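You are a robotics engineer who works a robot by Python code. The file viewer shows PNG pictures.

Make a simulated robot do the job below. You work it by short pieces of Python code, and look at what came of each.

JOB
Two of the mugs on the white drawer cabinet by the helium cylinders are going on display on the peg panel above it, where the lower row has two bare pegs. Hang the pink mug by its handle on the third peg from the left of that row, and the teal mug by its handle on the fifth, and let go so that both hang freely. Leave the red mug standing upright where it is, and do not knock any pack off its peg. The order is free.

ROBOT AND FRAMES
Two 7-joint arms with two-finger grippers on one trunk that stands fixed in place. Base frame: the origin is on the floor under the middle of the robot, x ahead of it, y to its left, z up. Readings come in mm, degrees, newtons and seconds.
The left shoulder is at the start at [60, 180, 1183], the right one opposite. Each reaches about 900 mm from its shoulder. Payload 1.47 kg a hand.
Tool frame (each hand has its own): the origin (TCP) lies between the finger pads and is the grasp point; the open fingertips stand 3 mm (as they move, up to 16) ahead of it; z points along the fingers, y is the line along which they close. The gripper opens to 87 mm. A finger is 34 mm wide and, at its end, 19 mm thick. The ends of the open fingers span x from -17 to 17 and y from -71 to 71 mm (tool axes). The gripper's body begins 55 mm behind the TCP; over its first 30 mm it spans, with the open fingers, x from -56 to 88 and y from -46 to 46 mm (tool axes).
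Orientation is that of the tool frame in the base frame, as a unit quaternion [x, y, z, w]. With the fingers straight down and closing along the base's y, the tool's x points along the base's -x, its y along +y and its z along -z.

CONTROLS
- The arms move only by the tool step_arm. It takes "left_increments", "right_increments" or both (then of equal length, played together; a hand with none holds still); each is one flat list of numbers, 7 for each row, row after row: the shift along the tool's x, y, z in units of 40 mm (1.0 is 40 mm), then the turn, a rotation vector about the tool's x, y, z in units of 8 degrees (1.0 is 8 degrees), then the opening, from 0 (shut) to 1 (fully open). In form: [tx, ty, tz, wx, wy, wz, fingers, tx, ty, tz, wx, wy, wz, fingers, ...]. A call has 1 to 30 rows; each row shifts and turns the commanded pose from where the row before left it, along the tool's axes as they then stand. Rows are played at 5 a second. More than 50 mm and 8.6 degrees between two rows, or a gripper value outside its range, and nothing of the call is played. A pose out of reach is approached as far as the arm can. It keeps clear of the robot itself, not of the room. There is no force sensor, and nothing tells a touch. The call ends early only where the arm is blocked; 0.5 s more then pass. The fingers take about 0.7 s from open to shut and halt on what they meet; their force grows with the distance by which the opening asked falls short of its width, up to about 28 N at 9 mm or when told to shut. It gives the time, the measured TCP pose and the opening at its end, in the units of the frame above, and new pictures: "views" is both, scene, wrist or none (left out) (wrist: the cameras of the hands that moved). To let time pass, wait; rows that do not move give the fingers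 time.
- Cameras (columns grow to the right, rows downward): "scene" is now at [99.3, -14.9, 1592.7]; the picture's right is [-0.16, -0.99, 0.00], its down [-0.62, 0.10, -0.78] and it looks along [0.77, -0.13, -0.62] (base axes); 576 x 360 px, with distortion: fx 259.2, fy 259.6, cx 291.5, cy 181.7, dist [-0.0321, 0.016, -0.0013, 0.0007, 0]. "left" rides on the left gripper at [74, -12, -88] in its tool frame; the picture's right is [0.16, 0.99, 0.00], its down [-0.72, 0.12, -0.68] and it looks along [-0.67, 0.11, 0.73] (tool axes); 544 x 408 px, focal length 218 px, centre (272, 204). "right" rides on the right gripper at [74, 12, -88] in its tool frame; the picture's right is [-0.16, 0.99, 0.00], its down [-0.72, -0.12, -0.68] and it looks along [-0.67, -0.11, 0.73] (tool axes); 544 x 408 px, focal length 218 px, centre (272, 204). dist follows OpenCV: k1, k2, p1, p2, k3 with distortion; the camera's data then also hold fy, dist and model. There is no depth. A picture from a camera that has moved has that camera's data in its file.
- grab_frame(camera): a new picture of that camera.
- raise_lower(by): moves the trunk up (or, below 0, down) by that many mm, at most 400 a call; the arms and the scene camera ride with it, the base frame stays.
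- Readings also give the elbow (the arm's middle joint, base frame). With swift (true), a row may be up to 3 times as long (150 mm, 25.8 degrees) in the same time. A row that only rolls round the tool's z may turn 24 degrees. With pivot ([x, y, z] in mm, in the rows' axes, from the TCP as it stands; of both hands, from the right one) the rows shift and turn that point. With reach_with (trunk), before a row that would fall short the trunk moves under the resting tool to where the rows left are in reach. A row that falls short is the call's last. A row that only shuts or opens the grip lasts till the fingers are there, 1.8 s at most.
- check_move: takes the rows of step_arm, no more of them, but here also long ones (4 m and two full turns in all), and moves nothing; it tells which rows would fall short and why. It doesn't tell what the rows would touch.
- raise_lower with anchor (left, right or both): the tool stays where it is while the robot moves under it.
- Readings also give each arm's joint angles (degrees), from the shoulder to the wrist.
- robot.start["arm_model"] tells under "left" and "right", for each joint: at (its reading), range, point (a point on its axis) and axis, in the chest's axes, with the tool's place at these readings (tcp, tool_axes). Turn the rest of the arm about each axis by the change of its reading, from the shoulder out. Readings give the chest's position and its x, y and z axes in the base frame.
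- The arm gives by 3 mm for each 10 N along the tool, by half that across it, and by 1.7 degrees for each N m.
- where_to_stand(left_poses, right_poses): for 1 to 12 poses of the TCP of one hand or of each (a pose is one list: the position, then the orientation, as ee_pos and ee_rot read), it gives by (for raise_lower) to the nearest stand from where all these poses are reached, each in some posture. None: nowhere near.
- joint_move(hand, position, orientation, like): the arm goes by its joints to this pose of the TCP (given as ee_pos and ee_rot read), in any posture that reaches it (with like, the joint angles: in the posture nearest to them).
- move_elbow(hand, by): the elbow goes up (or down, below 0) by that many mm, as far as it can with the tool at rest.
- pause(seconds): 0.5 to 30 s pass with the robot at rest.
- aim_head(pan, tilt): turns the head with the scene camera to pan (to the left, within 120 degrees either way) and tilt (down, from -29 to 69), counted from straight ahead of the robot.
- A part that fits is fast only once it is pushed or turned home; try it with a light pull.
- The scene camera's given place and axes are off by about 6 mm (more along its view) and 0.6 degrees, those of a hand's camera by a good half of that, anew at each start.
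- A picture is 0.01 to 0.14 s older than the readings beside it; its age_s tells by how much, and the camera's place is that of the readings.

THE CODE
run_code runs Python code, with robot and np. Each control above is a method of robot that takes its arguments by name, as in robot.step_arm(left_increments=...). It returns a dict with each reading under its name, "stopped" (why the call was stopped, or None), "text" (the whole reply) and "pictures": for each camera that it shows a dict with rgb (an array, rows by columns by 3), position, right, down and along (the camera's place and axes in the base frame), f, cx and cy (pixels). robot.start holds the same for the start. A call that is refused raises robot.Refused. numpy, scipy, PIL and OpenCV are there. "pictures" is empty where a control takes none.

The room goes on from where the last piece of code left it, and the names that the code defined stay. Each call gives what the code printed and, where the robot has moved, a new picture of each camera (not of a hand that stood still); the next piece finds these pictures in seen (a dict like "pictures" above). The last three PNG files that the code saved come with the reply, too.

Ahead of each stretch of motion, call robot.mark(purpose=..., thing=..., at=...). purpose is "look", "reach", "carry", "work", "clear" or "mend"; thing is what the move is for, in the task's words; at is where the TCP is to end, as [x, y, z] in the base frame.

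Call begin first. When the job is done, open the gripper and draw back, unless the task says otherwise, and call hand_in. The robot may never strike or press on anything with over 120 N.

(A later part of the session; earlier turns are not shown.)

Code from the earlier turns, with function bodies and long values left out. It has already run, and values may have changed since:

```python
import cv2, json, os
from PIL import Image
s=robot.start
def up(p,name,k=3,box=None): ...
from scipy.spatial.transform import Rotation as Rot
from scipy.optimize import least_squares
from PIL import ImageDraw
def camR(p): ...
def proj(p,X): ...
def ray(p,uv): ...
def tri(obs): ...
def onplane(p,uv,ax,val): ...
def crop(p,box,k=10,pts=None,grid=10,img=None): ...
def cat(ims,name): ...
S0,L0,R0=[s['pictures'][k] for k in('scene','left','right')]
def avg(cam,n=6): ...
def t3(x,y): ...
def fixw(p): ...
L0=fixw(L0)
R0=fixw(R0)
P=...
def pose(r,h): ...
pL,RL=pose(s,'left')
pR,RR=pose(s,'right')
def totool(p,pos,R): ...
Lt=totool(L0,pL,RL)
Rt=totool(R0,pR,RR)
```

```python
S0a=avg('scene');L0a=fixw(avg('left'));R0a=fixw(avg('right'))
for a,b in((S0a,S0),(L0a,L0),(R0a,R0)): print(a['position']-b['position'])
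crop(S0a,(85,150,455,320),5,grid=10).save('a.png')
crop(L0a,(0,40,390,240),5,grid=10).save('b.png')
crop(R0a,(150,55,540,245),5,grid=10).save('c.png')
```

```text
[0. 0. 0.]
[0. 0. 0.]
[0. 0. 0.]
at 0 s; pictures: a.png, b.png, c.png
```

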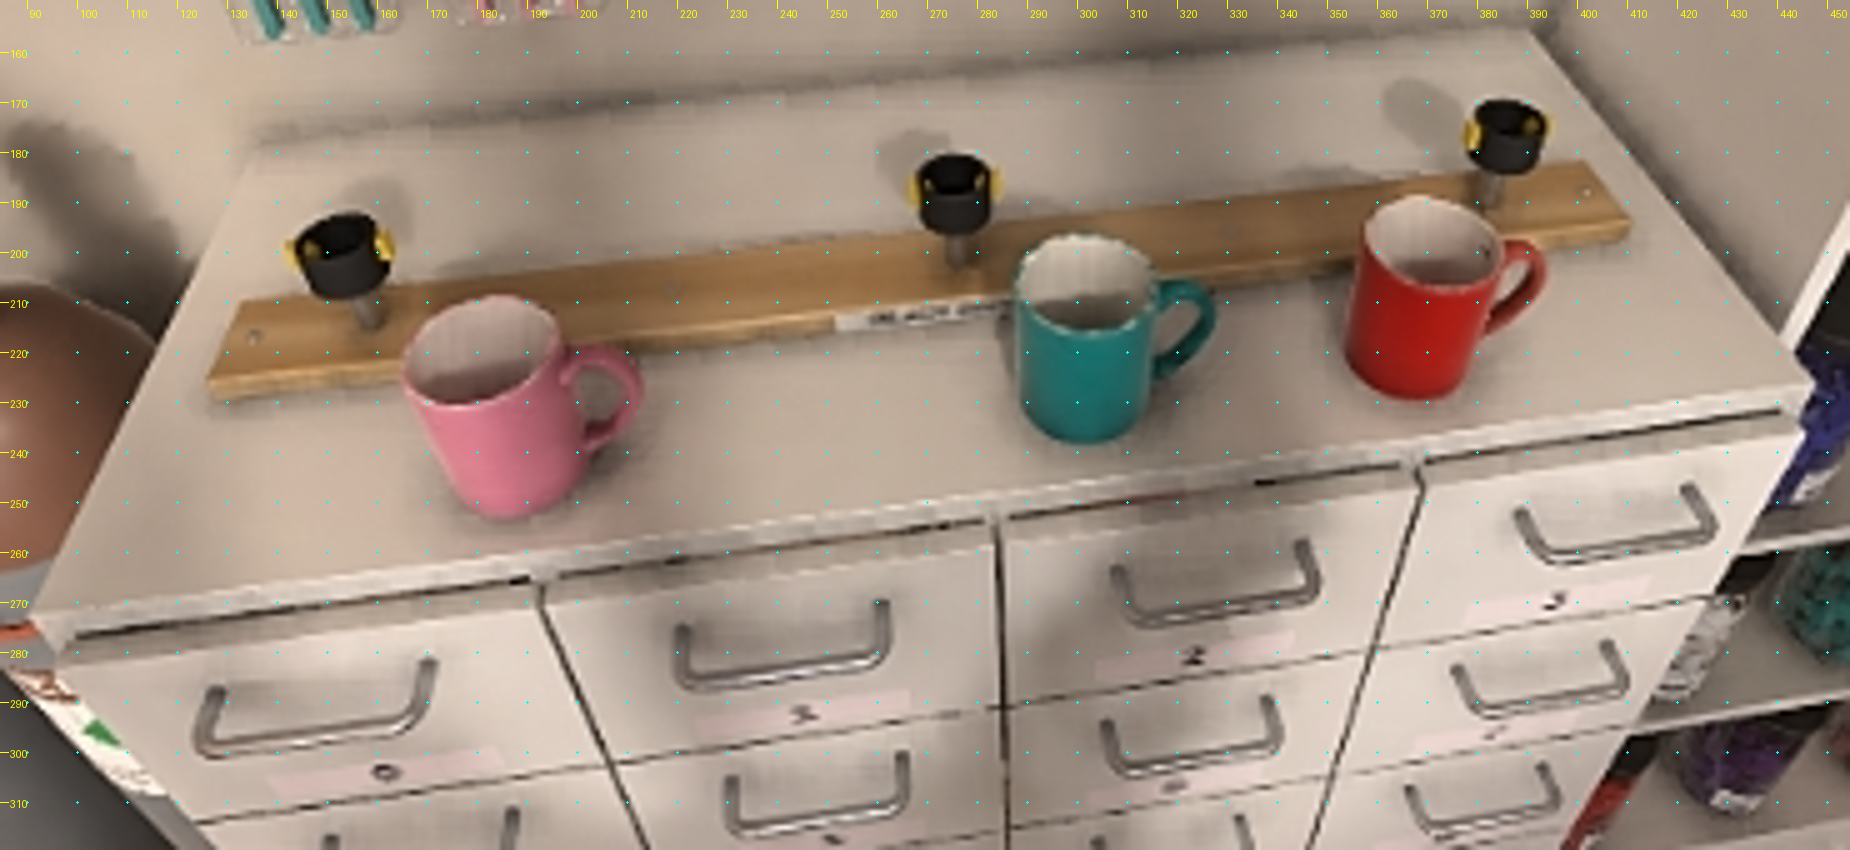

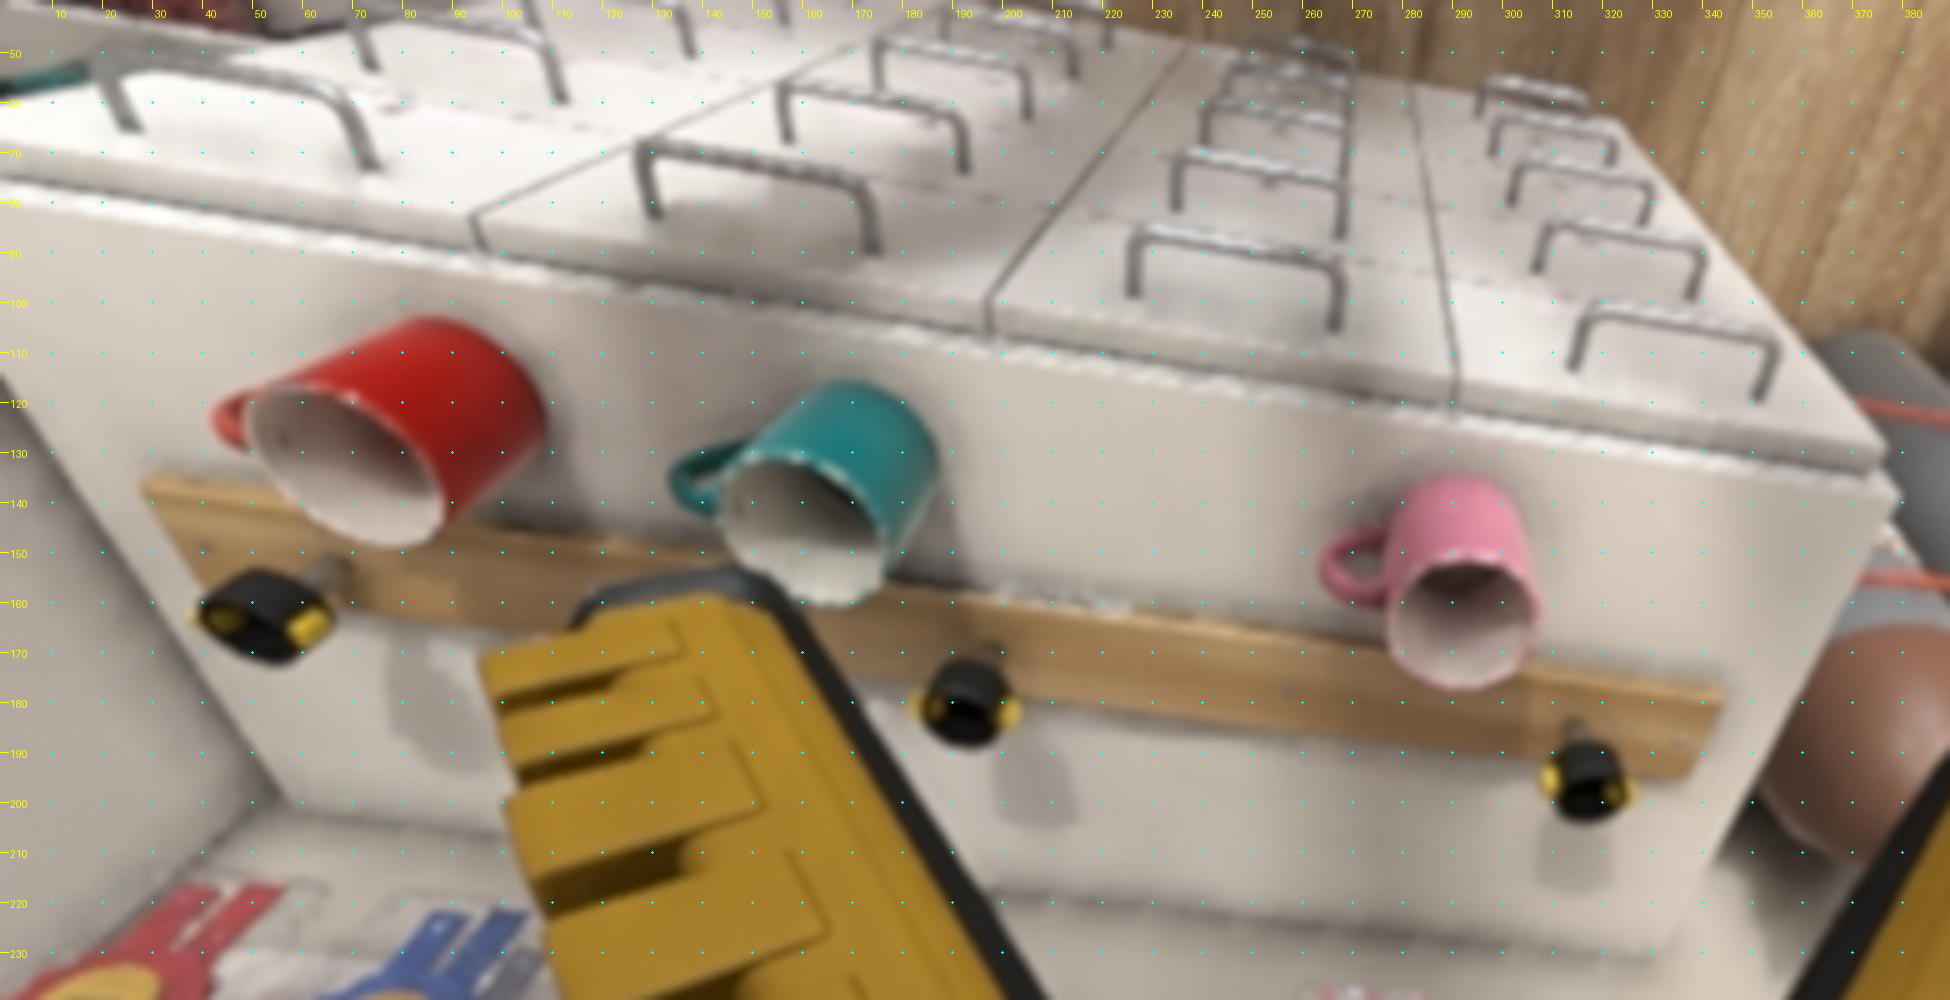

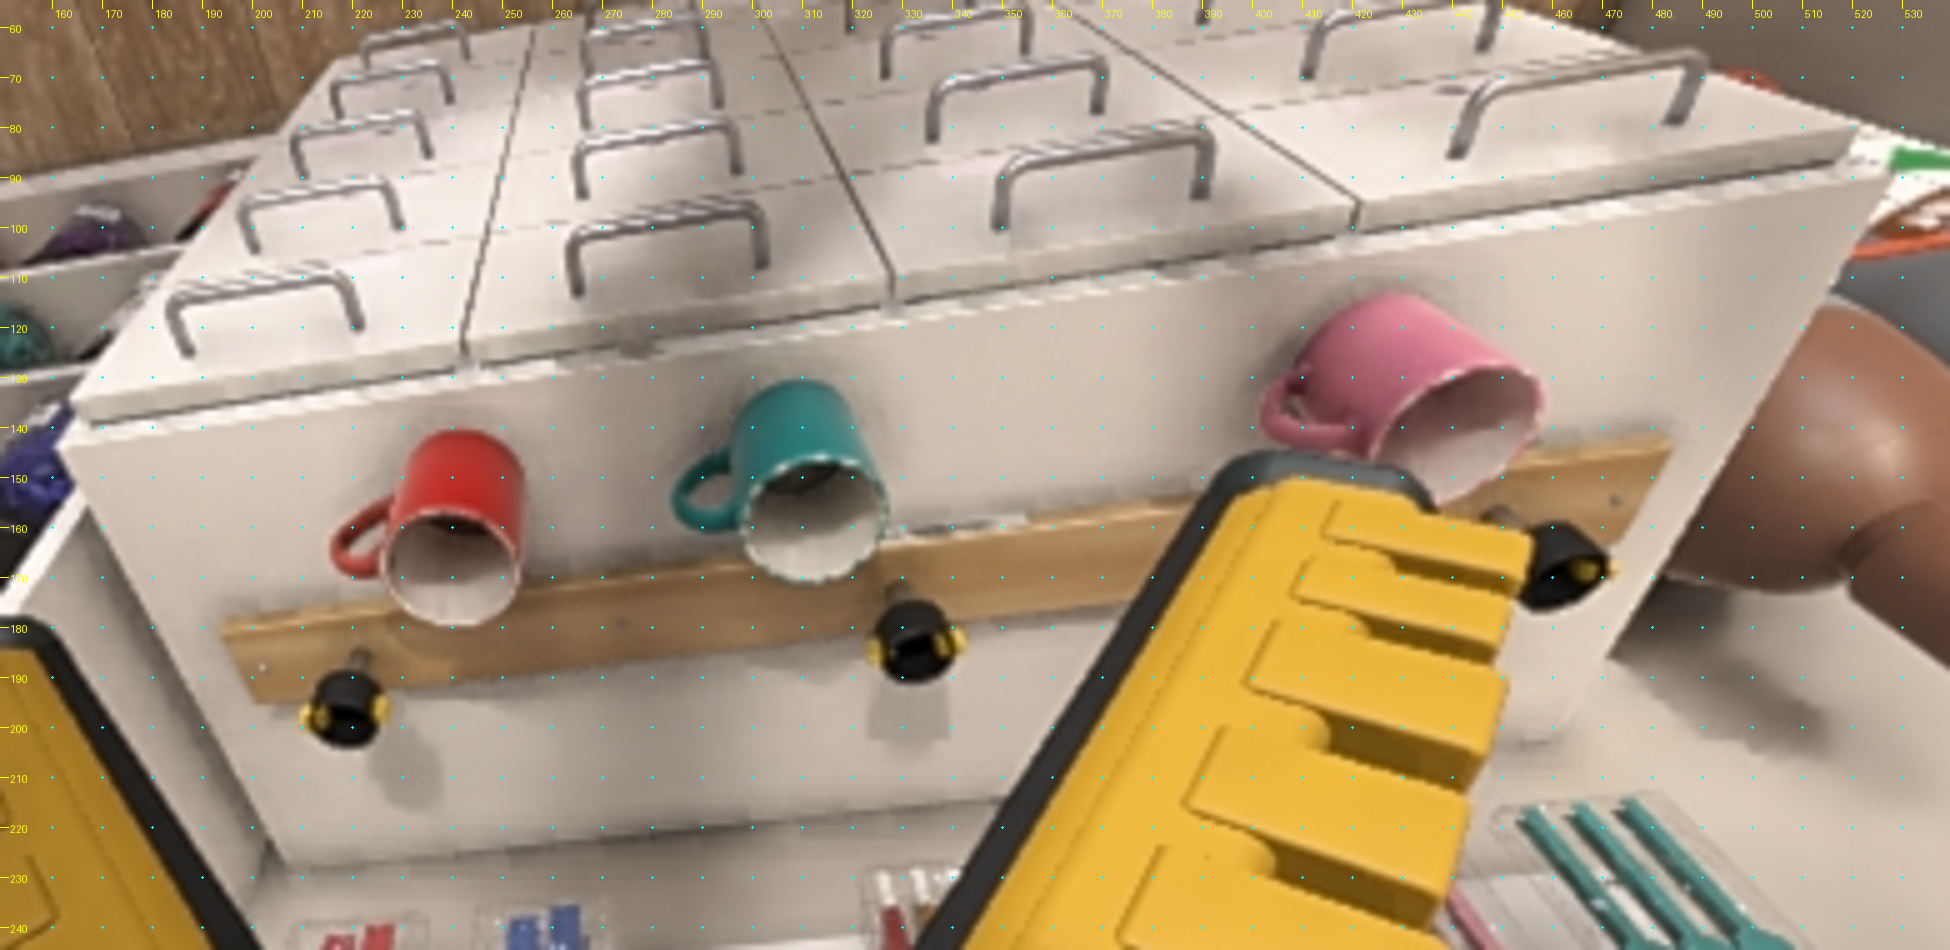

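```python
def cs(X,Y): return np.array([85+X/5-.5,150+Y/5-.5])
def cl(X,Y): return np.array([0+X/5-.5,40+Y/5-.5])
def cr(X,Y): return np.array([150+X/5-.5,55+Y/5-.5])
VIEW={'S0':('scene',S0a),'L0':('left',L0a),'R0':('right',R0a)}
OBS={
'screw1':{'S0':cs(254,337),'L0':cl(1680,739),'R0':cr(1615,501)},
'screw2':{'S0':cs(671,291),'L0':cl(1292,691)},
'screw3':{'S0':cs(1228,231),'R0':cr(622,622)},
'screw4':{'S0':cs(1587,192),'L0':cl(205,547),'R0':cr(263,666)},
'h0l':{'S0':cs(217,692),'L0':cl(1759,399),'R0':cr(1673,120)},
'h0r':{'S0':cs(429,664),'L0':cl(1574,369),'R0':cr(1455,154)},
'h1l':{'S0':cs(683,630),'L0':cl(1335,329),'R0':cr(1200,196)},
'h1r':{'S0':cs(882,604),'L0':cl(1134,295),'R0':cr(1000,226)},
'h2l':{'S0':cs(1118,569),'L0':cl(875,252),'R0':cr(762,265)},
'h2r':{'S0':cs(1302,544),'L0':cl(656,216),'R0':cr(578,294)},
'h3l':{'S0':cs(1521,513),'L0':cl(374,168),'R0':cr(359,328)},
'h3r':{'S0':cs(1688,489),'L0':cl(133,128),'R0':cr(188,353)},
'h5l':{'S0':cs(731,779),'L0':cl(1341,236),'R0':cr(1097,111)},
'h5r':{'S0':cs(902,756),'L0':cl(1176,209),'R0':cr(933,139)},
'h6l':{'S0':cs(1107,724),'L0':cl(965,171),'R0':cr(737,172)},
'h6r':{'S0':cs(1267,700),'L0':cl(788,141),'R0':cr(582,196)},
'h7l':{'S0':cs(1458,669),'L0':cl(562,100),'R0':cr(399,227)},
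'h7r':{'S0':cs(1607,645),'L0':cl(373,68),'R0':cr(255,250)},
'gap1':{'S0':cs(540,603),'L0':cl(1457,381),'R0':cr(1359,203)},
'gap2':{'S0':cs(997,543),'L0':cl(990,300),'R0':cr(892,274)},
'gap3':{'S0':cs(1423,487),'L0':cl(474,217),'R0':cr(464,344)},
'cabFR':{'S0':cs(1816,382),'R0':cr(60,446)},
'cabFL':{'S0':cs(34,617),'L0':cl(1899,492),'R0':cr(1892,178)},
'peg5tip':{'S0':(314,90.7),'L0':(102.5,278.3)},
'blueros':{'S0':t3(1048,348),'L0':t3(229,737)},
'redros':{'S0':t3(1161,341),'L0':t3(56,724)},
'star':{'S0':t3(940,119),'L0':t3(217,1058)},
'tealball':{'S0':t3(410,372),'R0':t3(1474,738)},
}
CAL={k:np.zeros(6) for k in('scene','left','right')}
def corr(cam,p,cal=None):
    c=(CAL if cal is None else cal)[cam];R=camR(p);q=dict(p)
    q['position']=p['position']+R.T@c[:3]
    R2=Rot.from_rotvec(np.radians(c[3:])).as_matrix()@R
    q['right'],q['down'],q['along']=R2;return q
SIG={'scene':np.array([5,5,8,.5,.5,.5]),'left':np.array([3,3,4.5,.35,.35,.35]),'right':np.array([3,3,4.5,.35,.35,.35])}
def BA(verbose=True):
    global PT
    names=list(OBS);cams=list(CAL)
    X0=[tri([(corr(*VIEW[v]),uv) for v,uv in OBS[n].items()])[0] for n in names]
    def f(x,det=False):
        cal={c:x[6*i:6*i+6] for i,c in enumerate(cams)};X=x[18:].reshape(-1,3);r=[];D={}
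        for v in VIEW:
            q=corr(*VIEW[v],cal);idx=[i for i,n in enumerate(names) if v in OBS[n]]
            if not idx: continue
            e=proj(q,X[idx])-np.array([OBS[names[i]][v] for i in idx]);r.append(e.ravel()/.4)
            for i,ee in zip(idx,e):D.setdefault(names[i],{})[v]=ee.round(1).tolist()
        if det:return D
        return np.concatenate(r+[cal[c]/SIG[c] for c in cams])
    o=least_squares(f,np.r_[np.concatenate([CAL[c] for c in cams]),np.ravel(X0)],loss='soft_l1',f_scale=2,x_scale='jac')
    sd=np.sqrt(np.diag(np.linalg.inv(o.jac.T@o.jac)))
    for i,c in enumerate(cams):CAL[c]=o.x[6*i:6*i+6];print(c,CAL[c],'sd',sd[6*i:6*i+6])
    PT={n:o.x[18+3*i:21+3*i] for i,n in enumerate(names)};D=f(o.x,True)
    if verbose:
        for i,n in enumerate(names):print(n,PT[n].round(1),sd[18+3*i:21+3*i].round(1),D[n])
BA()
```

```text
scene [ 3.38  1.84 -0.49  0.53  0.11 -0.06] sd [2.82 3.22 3.63 0.32 0.24 0.24]
left [ 0.05  0.01  1.47 -0.31  0.12 -0.16] sd [2.75 2.41 3.34 0.3  0.26 0.23]
right [ 0.98  0.69 -1.47  0.66 -0.13  0.05] sd [2.86 2.41 3.19 0.31 0.25 0.23]
screw1 [ 708.5  366.5 1013.9] [10.   8.7 12.1] {'S0': [0.1, -0.2], 'L0': [0.2, 0.1], 'R0': [-0.1, -0.2]}
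screw2 [ 708.5  114.7 1013.2] [10.7  4.6 12.9] {'S0': [0.2, -0.2], 'L0': [0.2, -0.1]}
screw3 [ 707.6 -248.5 1009.6] [10.9  5.4 13. ] {'S0': [0.1, 0.1], 'R0': [0.1, 0.1]}
screw4 [ 706.5 -504.5 1008.3] [10.4 10.2 12.8] {'S0': [-0.4, 0.0], 'L0': [-0.1, -0.1], 'R0': [-0.2, 0.1]}
h0l [516.9 361.2 936. ] [ 6.9  8.5 13.3] {'S0': [-0.1, 0.1], 'L0': [-0.1, -0.2], 'R0': [0.1, 0.3]}
h0r [516.8 250.8 934.8] [ 6.6  6.4 12.8] {'S0': [0.0, 0.1], 'L0': [-0.0, -0.2], 'R0': [0.1, 0.4]}
h1l [515.3 113.2 937.1] [ 6.4  4.4 12.4] {'S0': [-0.0, -0.1], 'L0': [0.1, -0.1], 'R0': [-0.1, 0.0]}
h1r [514.5   2.6 936.1] [ 6.3  3.5 12.3] {'S0': [-0.1, -0.1], 'L0': [0.1, -0.2], 'R0': [-0.1, 0.1]}
h2l [ 514.9 -134.5  935.2] [ 6.4  3.8 12.4] {'S0': [0.0, 0.1], 'L0': [-0.1, 0.1], 'R0': [0.1, 0.0]}
h2r [ 515.  -245.9  933. ] [ 6.5  5.1 12.8] {'S0': [-0.0, -0.0], 'L0': [-0.0, 0.0], 'R0': [-0.0, -0.0]}
h3l [ 515.2 -384.8  929.5] [ 6.8  7.5 13.5] {'S0': [-0.2, 0.2], 'L0': [-0.1, 0.2], 'R0': [-0.1, -0.1]}
h3r [ 514.5 -496.9  928.4] [ 7.2  9.9 14.2] {'S0': [0.1, 0.1], 'L0': [-0.0, 0.0], 'R0': [0.1, 0.1]}
h5l [514.9 113.6 758.4] [ 7.2  5.  16.9] {'S0': [0.1, 0.2], 'L0': [-0.1, 0.2], 'R0': [0.2, 0.1]}
h5r [515.7   3.2 754.2] [ 7.2  4.1 16.8] {'S0': [0.1, -0.1], 'L0': [0.1, -0.1], 'R0': [-0.0, -0.0]}
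h6l [ 514.5 -134.2  755.3] [ 7.2  4.4 16.9] {'S0': [0.1, -0.1], 'L0': [0.0, 0.1], 'R0': [-0.0, -0.1]}
h6r [ 514.7 -246.3  751.7] [ 7.3  5.7 17.3] {'S0': [0.2, -0.1], 'L0': [0.1, -0.1], 'R0': [0.1, 0.1]}
h7l [ 513.9 -383.8  751.4] [ 7.6  8.2 18. ] {'S0': [0.1, 0.0], 'L0': [-0.0, 0.1], 'R0': [0.1, -0.0]}
h7r [ 514.6 -497.1  747.4] [ 7.9 10.6 18.9] {'S0': [-0.0, 0.2], 'L0': [-0.1, -0.0], 'R0': [0.1, 0.2]}
gap1 [518.4 181.1 976.3] [ 6.4  5.2 11.7] {'S0': [0.2, -0.1], 'L0': [0.3, -0.4], 'R0': [0.0, 0.3]}
gap2 [516.7 -65.3 974.4] [ 6.2  3.4 11.4] {'S0': [0.2, 0.2], 'L0': [-0.1, 0.2], 'R0': [0.2, 0.0]}
gap3 [ 517.3 -314.6  970.4] [ 6.6  6.1 12.2] {'S0': [-0.1, -0.2], 'L0': [0.0, 0.2], 'R0': [-0.2, -0.6]}
cabFR [ 531.3 -567.3  996.1] [ 8.1 11.9 14.1] {'S0': [-0.1, -0.0], 'R0': [-0.1, -0.0]}
cabFL [537.9 434.7 995.2] [ 7.4 10.  12.6] {'S0': [-0.2, -0.1], 'L0': [-0.4, 0.9], 'R0': [-0.1, -1.0]}
peg5tip [ 786.6 -193.9 1334.5] [10.6  4.8  6.3] {'S0': [-0.1, 0.6], 'L0': [-0.1, 0.3]}
blueros [ 821.6 -320.2 1236.9] [11.6  6.8  8.2] {'S0': [-0.1, 0.2], 'L0': [-0.1, 0.2]}
redros [ 818.2 -445.7 1239.4] [11.7  9.   8.4] {'S0': [0.1, -0.4], 'L0': [0.1, -0.3]}
star [ 826.4 -194.1 1457.1] [11.2  4.8  4.8] {'S0': [0.0, -0.4], 'L0': [0.0, -0.2]}
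tealball [ 821.5  305.7 1263.7] [11.   7.3  7.5] {'S0': [-0.0, -0.0], 'R0': [-0.0, -0.0]}
at 0 s; pictures: none, as the robot has not moved
```

```python
def V(n): return corr(*VIEW[n])
def cc(box,k,off=0): return lambda X,Y: np.array([box[0]+(X-off)/k-.5,box[1]+Y/k-.5])
pS,pL_,pR_=cc((158,200),9),cc((255,128),9,581),cc((396,106),9,1162)
tS,tL_,tR_=cc((278,188),9),cc((128,108),9,545),cc((276,122),9,1162)
MUGOBS={'pink':{'rim':{'S0':[pS(*q) for q in[(70,225),(95,160),(150,107),(245,84),(318,104),(347,152),(100,270),(165,285),(250,265),(320,215)]],
 'L0':[pL_(*q) for q in[(783,330),(810,405),(865,438),(930,447),(1010,410),(1052,310),(1020,245),(935,208),(850,222),(800,270)]],
 'R0':[pR_(*q) for q in[(1420,365),(1470,280),(1560,217),(1640,198),(1705,220),(1722,270),(1650,385),(1550,442)]]},
 'hand':{'S0':[pS(*q) for q in[(360,225),(390,195),(425,190),(465,210),(484,255),(470,300),(440,328),(405,338)]],
 'L0':[pL_(*q) for q in[(770,178),(720,185),(685,210),(680,240),(705,275),(745,290),(775,285)]],
 'R0':[pR_(*q) for q in[(1290,222),(1250,245),(1233,285),(1260,320),(1320,330),(1375,318)]]},
 'base':{'S0':[pS(*q) for q in[(180,465),(250,489),(320,470),(380,425)]],'L0':[pL_(*q) for q in[(850,78),(910,58),(980,80)]],'R0':[pR_(*q) for q in[(1340,125),(1400,80),(1460,65)]]}},
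'teal':{'rim':{'S0':[tS(*q) for q in[(92,170),(120,118),(200,82),(280,93),(338,145),(335,210),(295,243),(225,260),(150,240),(110,205)]],
 'L0':[tL_(*q) for q in[(692,290),(705,235),(750,208),(820,210),(900,245),(970,320),(990,385),(960,460),(880,480),(730,395)]],
 'R0':[tR_(*q) for q in[(1365,335),(1385,275),(1440,237),(1505,220),(1570,232),(1615,280),(1625,345),(1560,425),(1480,443),(1400,410)]]},
 'hand':{'S0':[tS(*q) for q in[(355,195),(390,178),(425,190),(437,225),(420,265),(385,305),(350,325)]],
 'L0':[tL_(*q) for q in[(730,195),(670,212),(625,235),(615,260),(640,290),(680,305)]],
 'R0':[tR_(*q) for q in[(1335,225),(1295,240),(1262,270),(1250,300),(1270,328),(1310,338),(1350,330)]]},
 'base':{'S0':[tS(*q) for q in[(120,420),(170,450),(220,459),(280,445)]],'L0':[tL_(*q) for q in[(880,80),(930,72),(1010,105),(1065,170)]],'R0':[tR_(*q) for q in[(1380,125),(1425,92),(1470,80),(1530,100)]]}}}
TH=np.linspace(0,2*np.pi,181)
def circ(c,r): return np.c_[c[0]+r*np.cos(TH),c[1]+r*np.sin(TH),np.full_like(TH,c[2])]
def pdist(poly,pts):
    a=poly[:-1][None];b=poly[1:][None];p=np.array(pts)[:,None]
    t=np.clip(((p-a)*(b-a)).sum(-1)/(((b-a)**2).sum(-1)+1e-12),0,1)
    return np.linalg.norm(a+t[...,None]*(b-a)-p,axis=-1).min(1)
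MUG={}
for m,o in MUGOBS.items():
    def f(x):
        r=[pdist(proj(V(v),circ(x[:3],x[3])),p) for v,p in o['rim'].items()]
        r+=[pdist(proj(V(v),circ([x[0],x[1],x[4]],x[5])),p) for v,p in o['base'].items()]
        return np.concatenate(r+[[(x[5]-x[3])/3]])
    x=least_squares(f,[595,190 if m=='pink' else -130,1090,38,996,37]).x;print(m,x,np.abs(f(x)).max())
    best=[]
    def prof(az,v):
        d=np.array([np.cos(az),np.sin(az),0]);n=np.array([-d[1],d[0],0]);c=V(v);out=[]
        for uv in o['hand'][v]:
            w=ray(c,uv);t=(x[:3]-c['position'])@n/(w@n);X=c['position']+t*w-x[:3];out.append([X@d,X[2]])
        return np.array(out)
    for a in range(-130,-50,2):
        A,B,C=[prof(np.radians(a),v) for v in('S0','L0','R0')]
        best.append((np.mean(np.r_[pdist(A,B),pdist(A,C)]),a))
    a=min(best)[1];print(min(best));MUG[m]=dict(c=x[:3],r=x[3],az=a)
    for v in('S0','L0','R0'):print(v,prof(np.radians(a),v).round(0).tolist())
S=V('S0')
print('peg3 tip',onplane(S,(220.8,96.3),0,786.6),'base',onplane(S,(224,80),0,903))
print('peg5 base',onplane(S,(304,77.5),0,903))
for n,q in dict(blowTL=(751,250),blowTR=(853,246),blowBL=(767,441),blowBR=(856,436),blueTL=(1003,270),blueTR=(1104,265),pinkBR=(622,456),pinkBL=(523,464),strawBL=(598,232),strawBR=(708,228),starBL=(890,217),starBR=(992,212)).items(): print(n,onplane(S,t3(*q),0,821))
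```

```text
pink [ 596.03  192.96 1093.68   38.56 1002.49   38.72] 1.1505750090219267
(np.float64(2.3713809751160193), -88)
S0 [[36.0, -29.0], [47.0, -18.0], [57.0, -18.0], [67.0, -29.0], [68.0, -49.0], [60.0, -69.0], [49.0, -80.0], [38.0, -82.0]]
L0 [[42.0, -79.0], [58.0, -71.0], [68.0, -54.0], [69.0, -36.0], [62.0, -18.0], [50.0, -12.0], [42.0, -16.0]]
R0 [[36.0, -83.0], [52.0, -73.0], [66.0, -52.0], [67.0, -30.0], [55.0, -20.0], [39.0, -21.0]]
teal [ 595.07 -127.98 1092.17   38.45  998.96   36.73] 0.826337015668777
(np.float64(2.8400620516492383), -90)
S0 [[44.0, -21.0], [55.0, -15.0], [67.0, -22.0], [72.0, -39.0], [68.0, -57.0], [57.0, -74.0], [46.0, -82.0]]
L0 [[58.0, -74.0], [68.0, -59.0], [73.0, -43.0], [70.0, -28.0], [57.0, -15.0], [45.0, -10.0]]
R0 [[41.0, -78.0], [55.0, -73.0], [67.0, -57.0], [71.0, -39.0], [66.0, -21.0], [54.0, -13.0], [42.0, -14.0]]
peg3 tip [ 786.6    57.18 1337.14] base [ 903.     52.49 1342.34]
peg5 base [ 903.   -189.85 1336.23]
blowTL [ 821.    -22.09 1356.19]
blowTR [ 821.   -115.59 1354.41]
blowBL [ 821.    -18.79 1155.22]
blowBR [ 821.   -114.77 1151.67]
blueTL [ 821.   -262.26 1323.44]
blueTR [ 821.   -366.19 1322.5 ]
pinkBR [ 821.    133.16 1152.71]
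pinkBL [ 821.    233.35 1153.79]
strawBL [ 821.    108.2  1379.57]
strawBR [ 821.     13.67 1377.58]
starBL [ 821.   -150.08 1378.5 ]
starBR [ 821.   -246.08 1378.32]
at 0 s; pictures: none, as the robot has not moved
```

```python
AM=s['arm_model']['left'];CH=np.array(s['chest position'])
def fk(q,chest=None):
    T=np.eye(4);pts=[]
    for i in range(7):
        p=np.array(AM['point'][i]);a=np.array(AM['axis'][i]);a=a/np.linalg.norm(a)
        pts.append(T[:3,:3]@p+T[:3,3])
        R=Rot.from_rotvec(a*np.radians(q[i]-AM['at'][i])).as_matrix();M=np.eye(4);M[:3,:3]=R;M[:3,3]=p-R@p;T=T@M
    c=CH if chest is None else chest
    return T[:3,:3]@np.array(AM['tcp'])+T[:3,3]+c,T[:3,:3]@np.array(AM['tool_axes']).T,np.array(pts)+c
lo,hi=np.array(AM['range']).T
def ik(p,R,q0,w=.02):
    def f(q):
        a,B,_=fk(q);return np.r_[a-p,np.degrees(Rot.from_matrix(B@R.T).as_rotvec())*3,w*(q-q0)]
    o=least_squares(f,np.clip(q0,lo+3,hi-3),bounds=(lo+2,hi-2));return o.x,np.linalg.norm(o.fun[:6])
def Rx(a):return Rot.from_euler('x',a,degrees=True).as_matrix()
def Ry(a):return Rot.from_euler('y',a,degrees=True).as_matrix()
def Rz(a):return Rot.from_euler('z',a,degrees=True).as_matrix()
# mug frame: origin rim centre, x = handle normal (away), -y = handle, z = up
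def grasp_in_mug(psi,gam=0,depth=9,rad=35):
    ps=np.radians(psi);rh=np.array([-np.sin(ps),-np.cos(ps),0]);z=np.array([0,0,-1.]);y=rh;x=np.cross(y,z)
    return rad*rh+depth*z,np.c_[x,y,z]@Ry(-gam)
def boxpts(lo_,hi_,n=6): return np.array(np.meshgrid(*[np.linspace(a,b,n) for a,b in zip(lo_,hi_)])).reshape(3,-1).T
GP=np.r_[boxpts((-56,-46,-85),(88,46,-55),9),boxpts((55,-40,-125),(100,16,-70)),boxpts((-17,-45,-55),(17,45,-30)),np.concatenate([circ((0,0,z),58)[::10] for z in range(-230,-84,15)])]
MP=np.concatenate([circ((0,0,z),38.5)[::6] for z in np.linspace(-94,0,8)])
def dbox(P,a,b): return np.linalg.norm(np.maximum(np.maximum(np.array(a)-P,P-np.array(b)),0),axis=1).min()
def clear(P): # relative to the peg line (y=0,z=0), x absolute
    return dict(pegL=dbox(P,(784,120,-6),(900,128,8)),packL=dbox(P,(818,76,-190),(900,300,20)),packR=dbox(P,(818,-300,-190),(900,-76,20)),up=dbox(P,(818,-300,42),(900,300,300)))
q0=np.array(AM['at'])
for psi,gam,phi,de,ep in[(90,0,70,25,0),(105,0,70,30,0),(120,0,70,30,0),(120,0,70,30,10),(120,0,80,30,10),(120,10,75,25,10),(120,10,75,30,10),(115,10,80,25,10),(115,0,80,30,15),(120,0,70,35,10)]:
    g,G=grasp_in_mug(psi,gam);Rm=Rz(de)@Ry(ep)@Rx(-phi);c=np.array([815,0,0])-Rm@np.array([0,-61,-38])
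    t=c+Rm@g;T=Rm@G
    print((psi,gam,phi,de,ep),'grip',{k:round(v) for k,v in clear(t+GP@T.T).items()},'mug',{k:round(v) for k,v in clear(c+MP@Rm.T).items()},'z',T[:,2])
    for yp in(55,-192):
        q,e=ik(t+[0,yp,1333],T,q0);print('    ',q.round(0),round(e,1),fk(q)[2][3].round(0))
```

```text
(90, 0, 70, 25, 0) grip {'pegL': 6, 'packL': 25, 'packR': 141, 'up': 22} mug {'pegL': 63, 'packL': 5, 'packR': 29, 'up': 53} z [ 0.4  -0.85 -0.34]
     [ 4. 47.  7. 56. 48. 57. 89.] 0.0 [ 351.  270. 1386.]
     [-16.  60.  10.  46.  39.  39. 104.] 0.0 [ 378.  140. 1358.]
(105, 0, 70, 30, 0) grip {'pegL': 19, 'packL': 31, 'packR': 140, 'up': 48} mug {'pegL': 63, 'packL': 6, 'packR': 28, 'up': 54} z [ 0.47 -0.81 -0.34]
     [ 4. 44.  7. 64. 51. 49. 71.] 0.0 [ 338.  274. 1401.]
     [-16.  57.  11.  54.  40.  30.  89.] 0.0 [ 371.  147. 1373.]
(120, 0, 70, 30, 0) grip {'pegL': 18, 'packL': 28, 'packR': 141, 'up': 63} mug {'pegL': 63, 'packL': 6, 'packR': 28, 'up': 54} z [ 0.47 -0.81 -0.34]
     [ 6. 45. 10. 64. 49. 48. 56.] 0.0 [ 341.  281. 1395.]
     [-14.  58.  15.  55.  36.  29.  74.] 0.0 [ 375.  156. 1367.]
(120, 0, 70, 30, 10) grip {'pegL': 21, 'packL': 35, 'packR': 141, 'up': 58} mug {'pegL': 68, 'packL': 13, 'packR': 26, 'up': 56} z [ 0.42 -0.84 -0.34]
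     [ 5. 44.  8. 63. 50. 52. 66.] 0.0 [ 340.  277. 1397.]
     [-14.  57.  13.  54.  39.  33.  82.] 0.0 [ 373.  153. 1370.]
(120, 0, 80, 30, 10) grip {'pegL': 29, 'packL': 35, 'packR': 135, 'up': 65} mug {'pegL': 75, 'packL': 20, 'packR': 18, 'up': 62} z [ 0.47 -0.87 -0.17]
     [ 8. 46. 12. 68. 64. 49. 52.] 0.0 [ 344.  288. 1386.]
     [-7. 61. 27. 59. 50. 23. 62.] 0.0 [ 388.  176. 1344.]
(120, 10, 75, 25, 10) grip {'pegL': 14, 'packL': 30, 'packR': 132, 'up': 53} mug {'pegL': 72, 'packL': 15, 'packR': 23, 'up': 58} z [ 0.4  -0.82 -0.41]
     [ 3. 46.  7. 60. 43. 54. 70.] 0.0 [ 346.  270. 1393.]
     [-17.  59.  10.  49.  33.  37.  89.] 0.0 [ 375.  138. 1364.]
(120, 10, 75, 30, 10) grip {'pegL': 24, 'packL': 37, 'packR': 129, 'up': 57} mug {'pegL': 72, 'packL': 16, 'packR': 22, 'up': 59} z [ 0.47 -0.78 -0.41]
     [ 2. 43.  5. 66. 47. 47. 70.] 0.0 [ 334.  267. 1409.]
     [-19.  57.   8.  54.  35.  30.  90.] 0.0 [ 366.  135. 1379.]
(115, 10, 80, 25, 10) grip {'pegL': 15, 'packL': 31, 'packR': 133, 'up': 49} mug {'pegL': 76, 'packL': 20, 'packR': 20, 'up': 61} z [ 0.41 -0.85 -0.33]
     [ 5. 46.  9. 62. 50. 52. 70.] 0.0 [ 347.  274. 1389.]
     [-15.  60.  13.  51.  39.  34.  86.] 0.0 [ 379.  144. 1359.]
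(115, 0, 80, 30, 15) grip {'pegL': 31, 'packL': 41, 'packR': 134, 'up': 57} mug {'pegL': 78, 'packL': 24, 'packR': 18, 'up': 63} z [ 0.45 -0.88 -0.17]
     [ 7. 45. 10. 69. 65. 50. 62.] 0.0 [ 341.  284. 1392.]
     [-9. 59. 24. 59. 54. 25. 71.] 0.0 [ 384.  170. 1353.]
(120, 0, 70, 35, 10) grip {'pegL': 32, 'packL': 42, 'packR': 138, 'up': 63} mug {'pegL': 68, 'packL': 16, 'packR': 24, 'up': 57} z [ 0.49 -0.8  -0.34]
     [ 3. 42.  7. 69. 54. 45. 64.] 0.0 [ 329.  275. 1412.]
     [-16.  55.  12.  59.  41.  25.  83.] 0.0 [ 365.  151. 1382.]
at 0 s; pictures: none, as the robot has not moved
```

```python
from scipy.interpolate import CubicSpline, PchipInterpolator
from scipy.spatial.transform import RotationSpline, Slerp
CMD=[pL.copy(),RL.copy(),1.0]
def plan(wps,step=38,ang=7,ease=True,start=None):
    """wps: (pos,R,opening). A smooth path from the commanded pose, as poses per row."""
    W=[tuple(CMD if start is None else start)]+list(wps)
    P=np.array([w[0] for w in W],float);Rs=Rot.from_matrix([w[1] for w in W]);O=[w[2] for w in W]
    d=np.maximum(np.linalg.norm(np.diff(P,axis=0),axis=1)/step,np.degrees((Rs[:-1].inv()*Rs[1:]).magnitude())/ang)
    t=np.r_[0,np.cumsum(np.maximum(d,1e-3))];u=np.linspace(0,t[-1],600)
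    fp=PchipInterpolator(t,P);rv=(Rs*Rs[0].inv()).as_rotvec();fr_=PchipInterpolator(t,rv)
    fr=lambda x:Rot.from_rotvec(fr_(x))*Rs[0]
    pp=fp(u);rr=fr(u)
    c=np.r_[0,np.cumsum(np.maximum(np.linalg.norm(np.diff(pp,axis=0),axis=1)/step,np.degrees((rr[:-1].inv()*rr[1:]).magnitude())/ang))]
    n=int(np.ceil(c[-1]))+(2 if ease else 0);w=np.ones(n)
    if ease and n>=4:w[0]=w[-1]=.35;w[1]=w[-2]=.75
    uu=np.interp(np.cumsum(w)/w.sum()*c[-1],c,u)
    return [(fp(x),fr(x).as_matrix(),float(np.interp(x,t,O))) for x in uu]
def rows(path):
    p,R=CMD[0],CMD[1];out=[]
    for q,Q,o in path:
        out+=list(R.T@(q-p)/40)+list(np.degrees(Rot.from_matrix(R.T@Q).as_rotvec())/8)+[o];p,R=q,Q
    return [float(x) for x in out]
def go(path,views='both'):
    global last
    r=robot.step_arm(left_increments=rows(path),views=views);last=r
    CMD[:]=[np.array(path[-1][0]),np.array(path[-1][1]),path[-1][2]]
    p,R=pose(r,'left')
    print('stopped',r['stopped'],'t',r['clock'],'pos',p,'err',p-CMD[0],np.degrees(Rot.from_matrix(R@CMD[1].T).as_rotvec()),'open',r['left_opening'],'q',r['left_joint angles'],'elbow',r['left_elbow'],'chest',r['chest position'])
    return r
gM,GM=grasp_in_mug(120)
def grasp_pose(m):
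    Rm=Rz(MUG[m]['az']+90);return MUG[m]['c']+Rm@gM,Rm@GM
gp,gR=grasp_pose('teal');print(gp,gR)
pre=gp+[0,0,80]
path=plan([(gp+[-45,45,180],Slerp([0,1],Rot.from_matrix([RL,gR]))(.8).as_matrix(),.5),(pre,gR,.42)],step=42)
print(len(path),np.array([p[0] for p in path]))
print(robot.check_move(left_increments=rows(path))['text'])
```

```text
[ 564.76 -110.48 1083.17] [[-0.5  -0.87  0.  ]
 [-0.87  0.5   0.  ]
 [ 0.    0.   -1.  ]]
13 [[ 384.14   97.66 1472.25]
 [ 397.22   80.62 1456.32]
 [ 415.     57.83 1433.22]
 [ 433.17   35.03 1407.91]
 [ 451.08   13.08 1381.22]
 [ 468.59   -7.85 1353.47]
 [ 485.72  -27.75 1324.74]
 [ 502.48  -46.66 1295.14]
 [ 518.92  -64.59 1264.75]
 [ 534.63  -81.07 1233.19]
 [ 549.33  -95.79 1200.3 ]
 [ 559.91 -105.95 1175.06]
 [ 564.76 -110.48 1163.17]]
every row is in reach
at 0 s; pictures: scene
```

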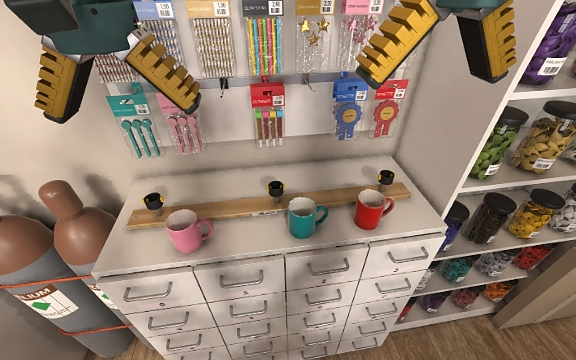

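```python
robot.mark(purpose='reach',thing='teal mug',at=[float(x) for x in gp])
r=go(path)
L1=fixw(avg('left',4));S1=avg('scene',4);r1=r
print(S1['position'],L1['position'])
crop(L1,(0,0,544,300),3,grid=20).save('a.png')
crop(S1,(100,0,440,200),5,grid=10).save('b.png')
```

```text
stopped None t 3.1 pos [ 564.6 -108.5 1162. ] err [-0.16  1.98 -1.17] [0.14 0.21 0.16] open 37.7 q [-36.6, 49.2, -6.1, 73.3, -13.1, 69.4, 98.3] elbow [304.0, 87.2, 1440.6] chest [29.5, 0.2, 1183.5]
[  99.3  -15.  1592.7] [ 539.8 -179.8 1250.1]
at 3 s; pictures: scene, left, a.png, b.png
```

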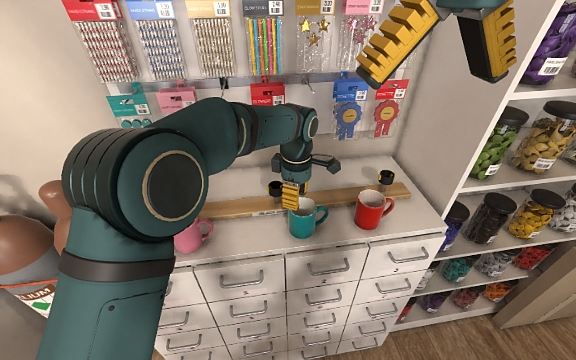

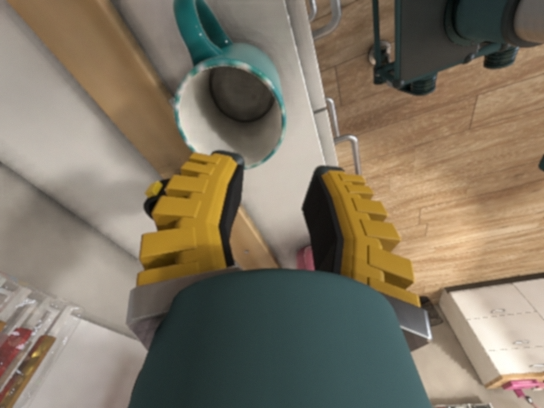

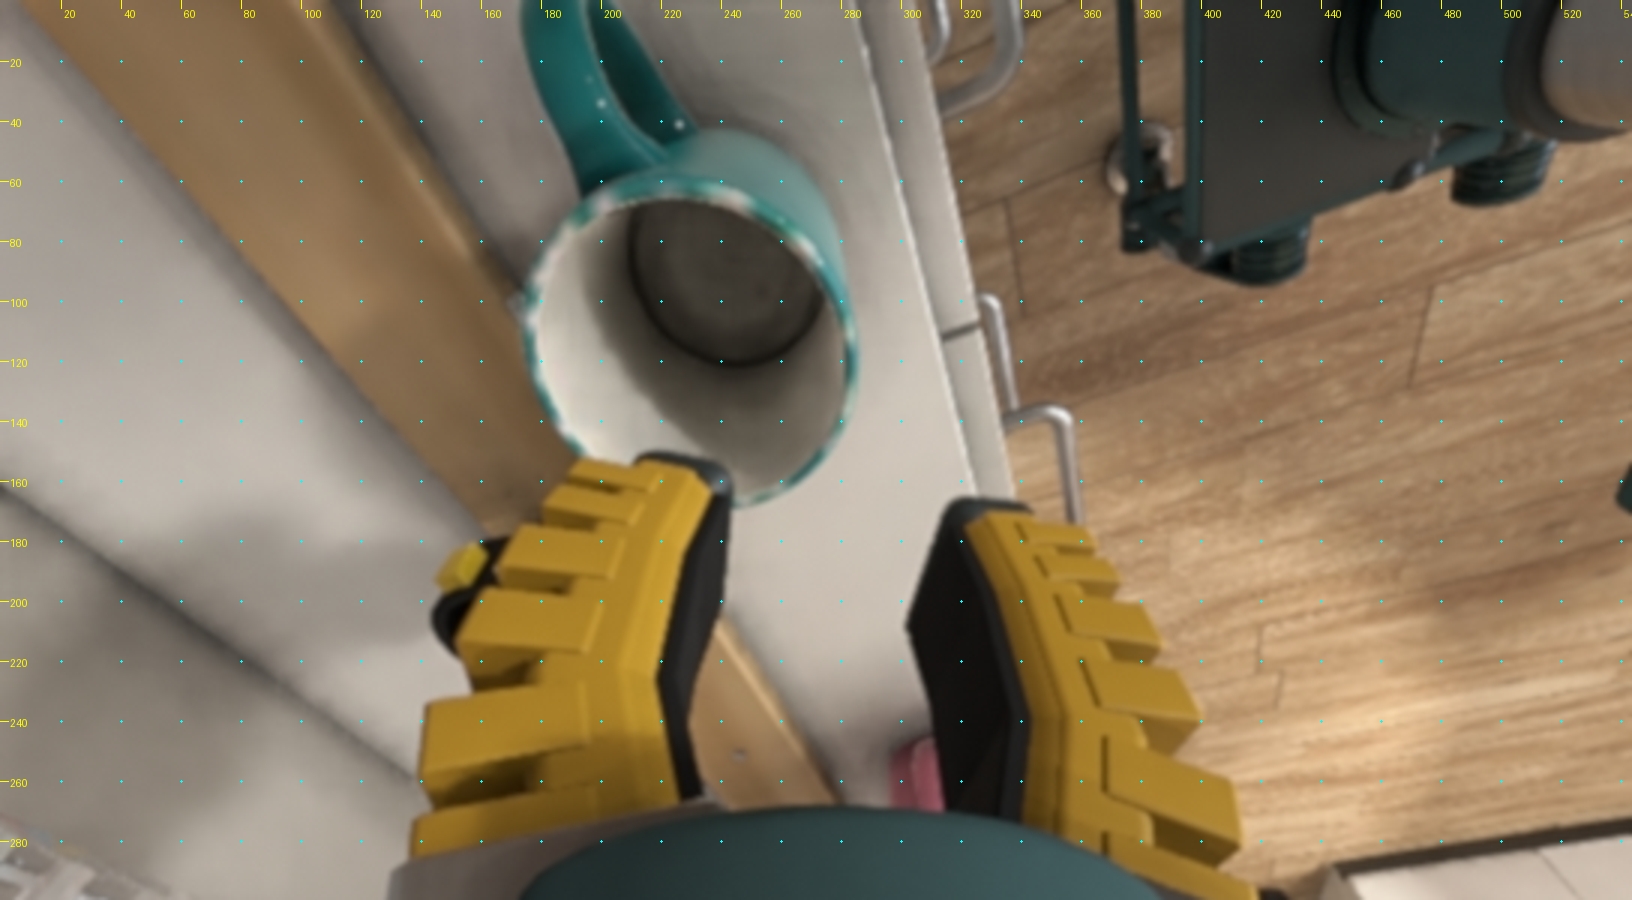

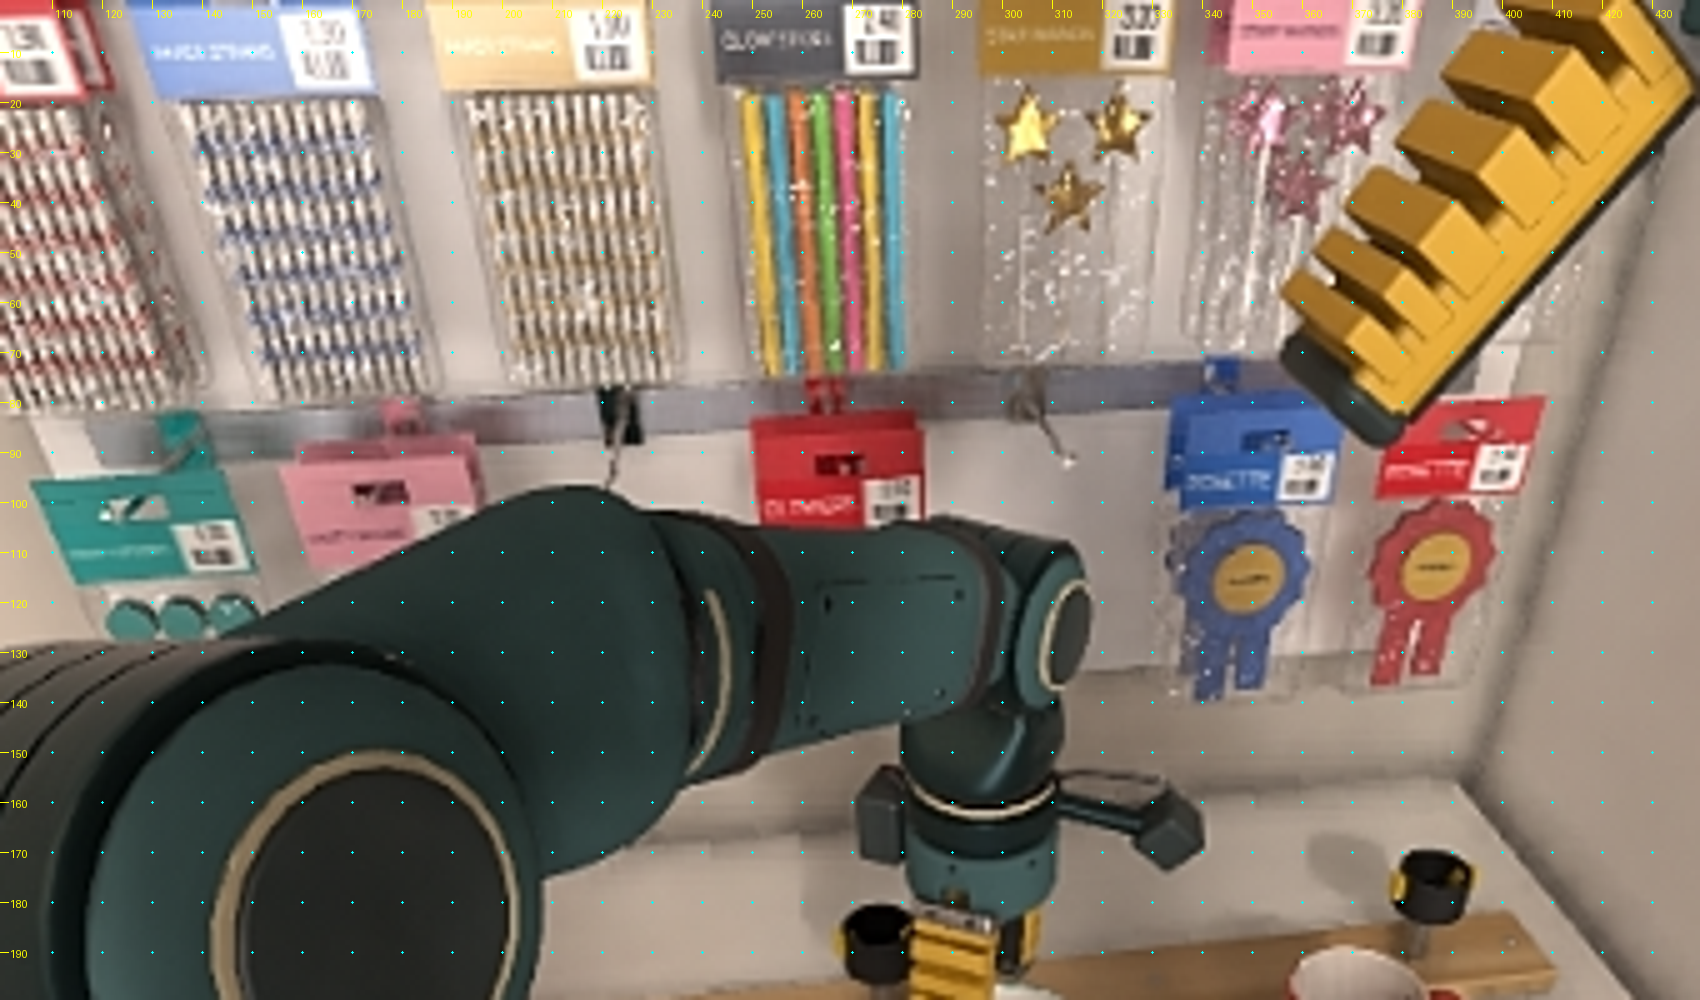

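```python
VIEW['L1']=('left',L1)
c=V('L1')
for n in('screw2','gap2','h2l','h1r','h6l','h5r'):print(n,proj(c,PT[n]))
m=MUG['teal']
cat([crop(L1,(160,0,300,180),5,pts=proj(c,circ(m['c'],38.5)[::4])),crop(L1,(230,0,380,270),4,pts=proj(c,[PT[n] for n in('screw2','gap2','h2l','h1r','h6l','h5r')]))],'a.png')
```

```text
screw2 [[242.76 250.65]]
gap2 [[321.35 110.78]]
h2l [[304.33  40.99]]
h1r [[327.81 142.95]]
h6l [[292.89  28.13]]
h5r [[311.08 103.87]]
at 3 s; pictures: a.png
```

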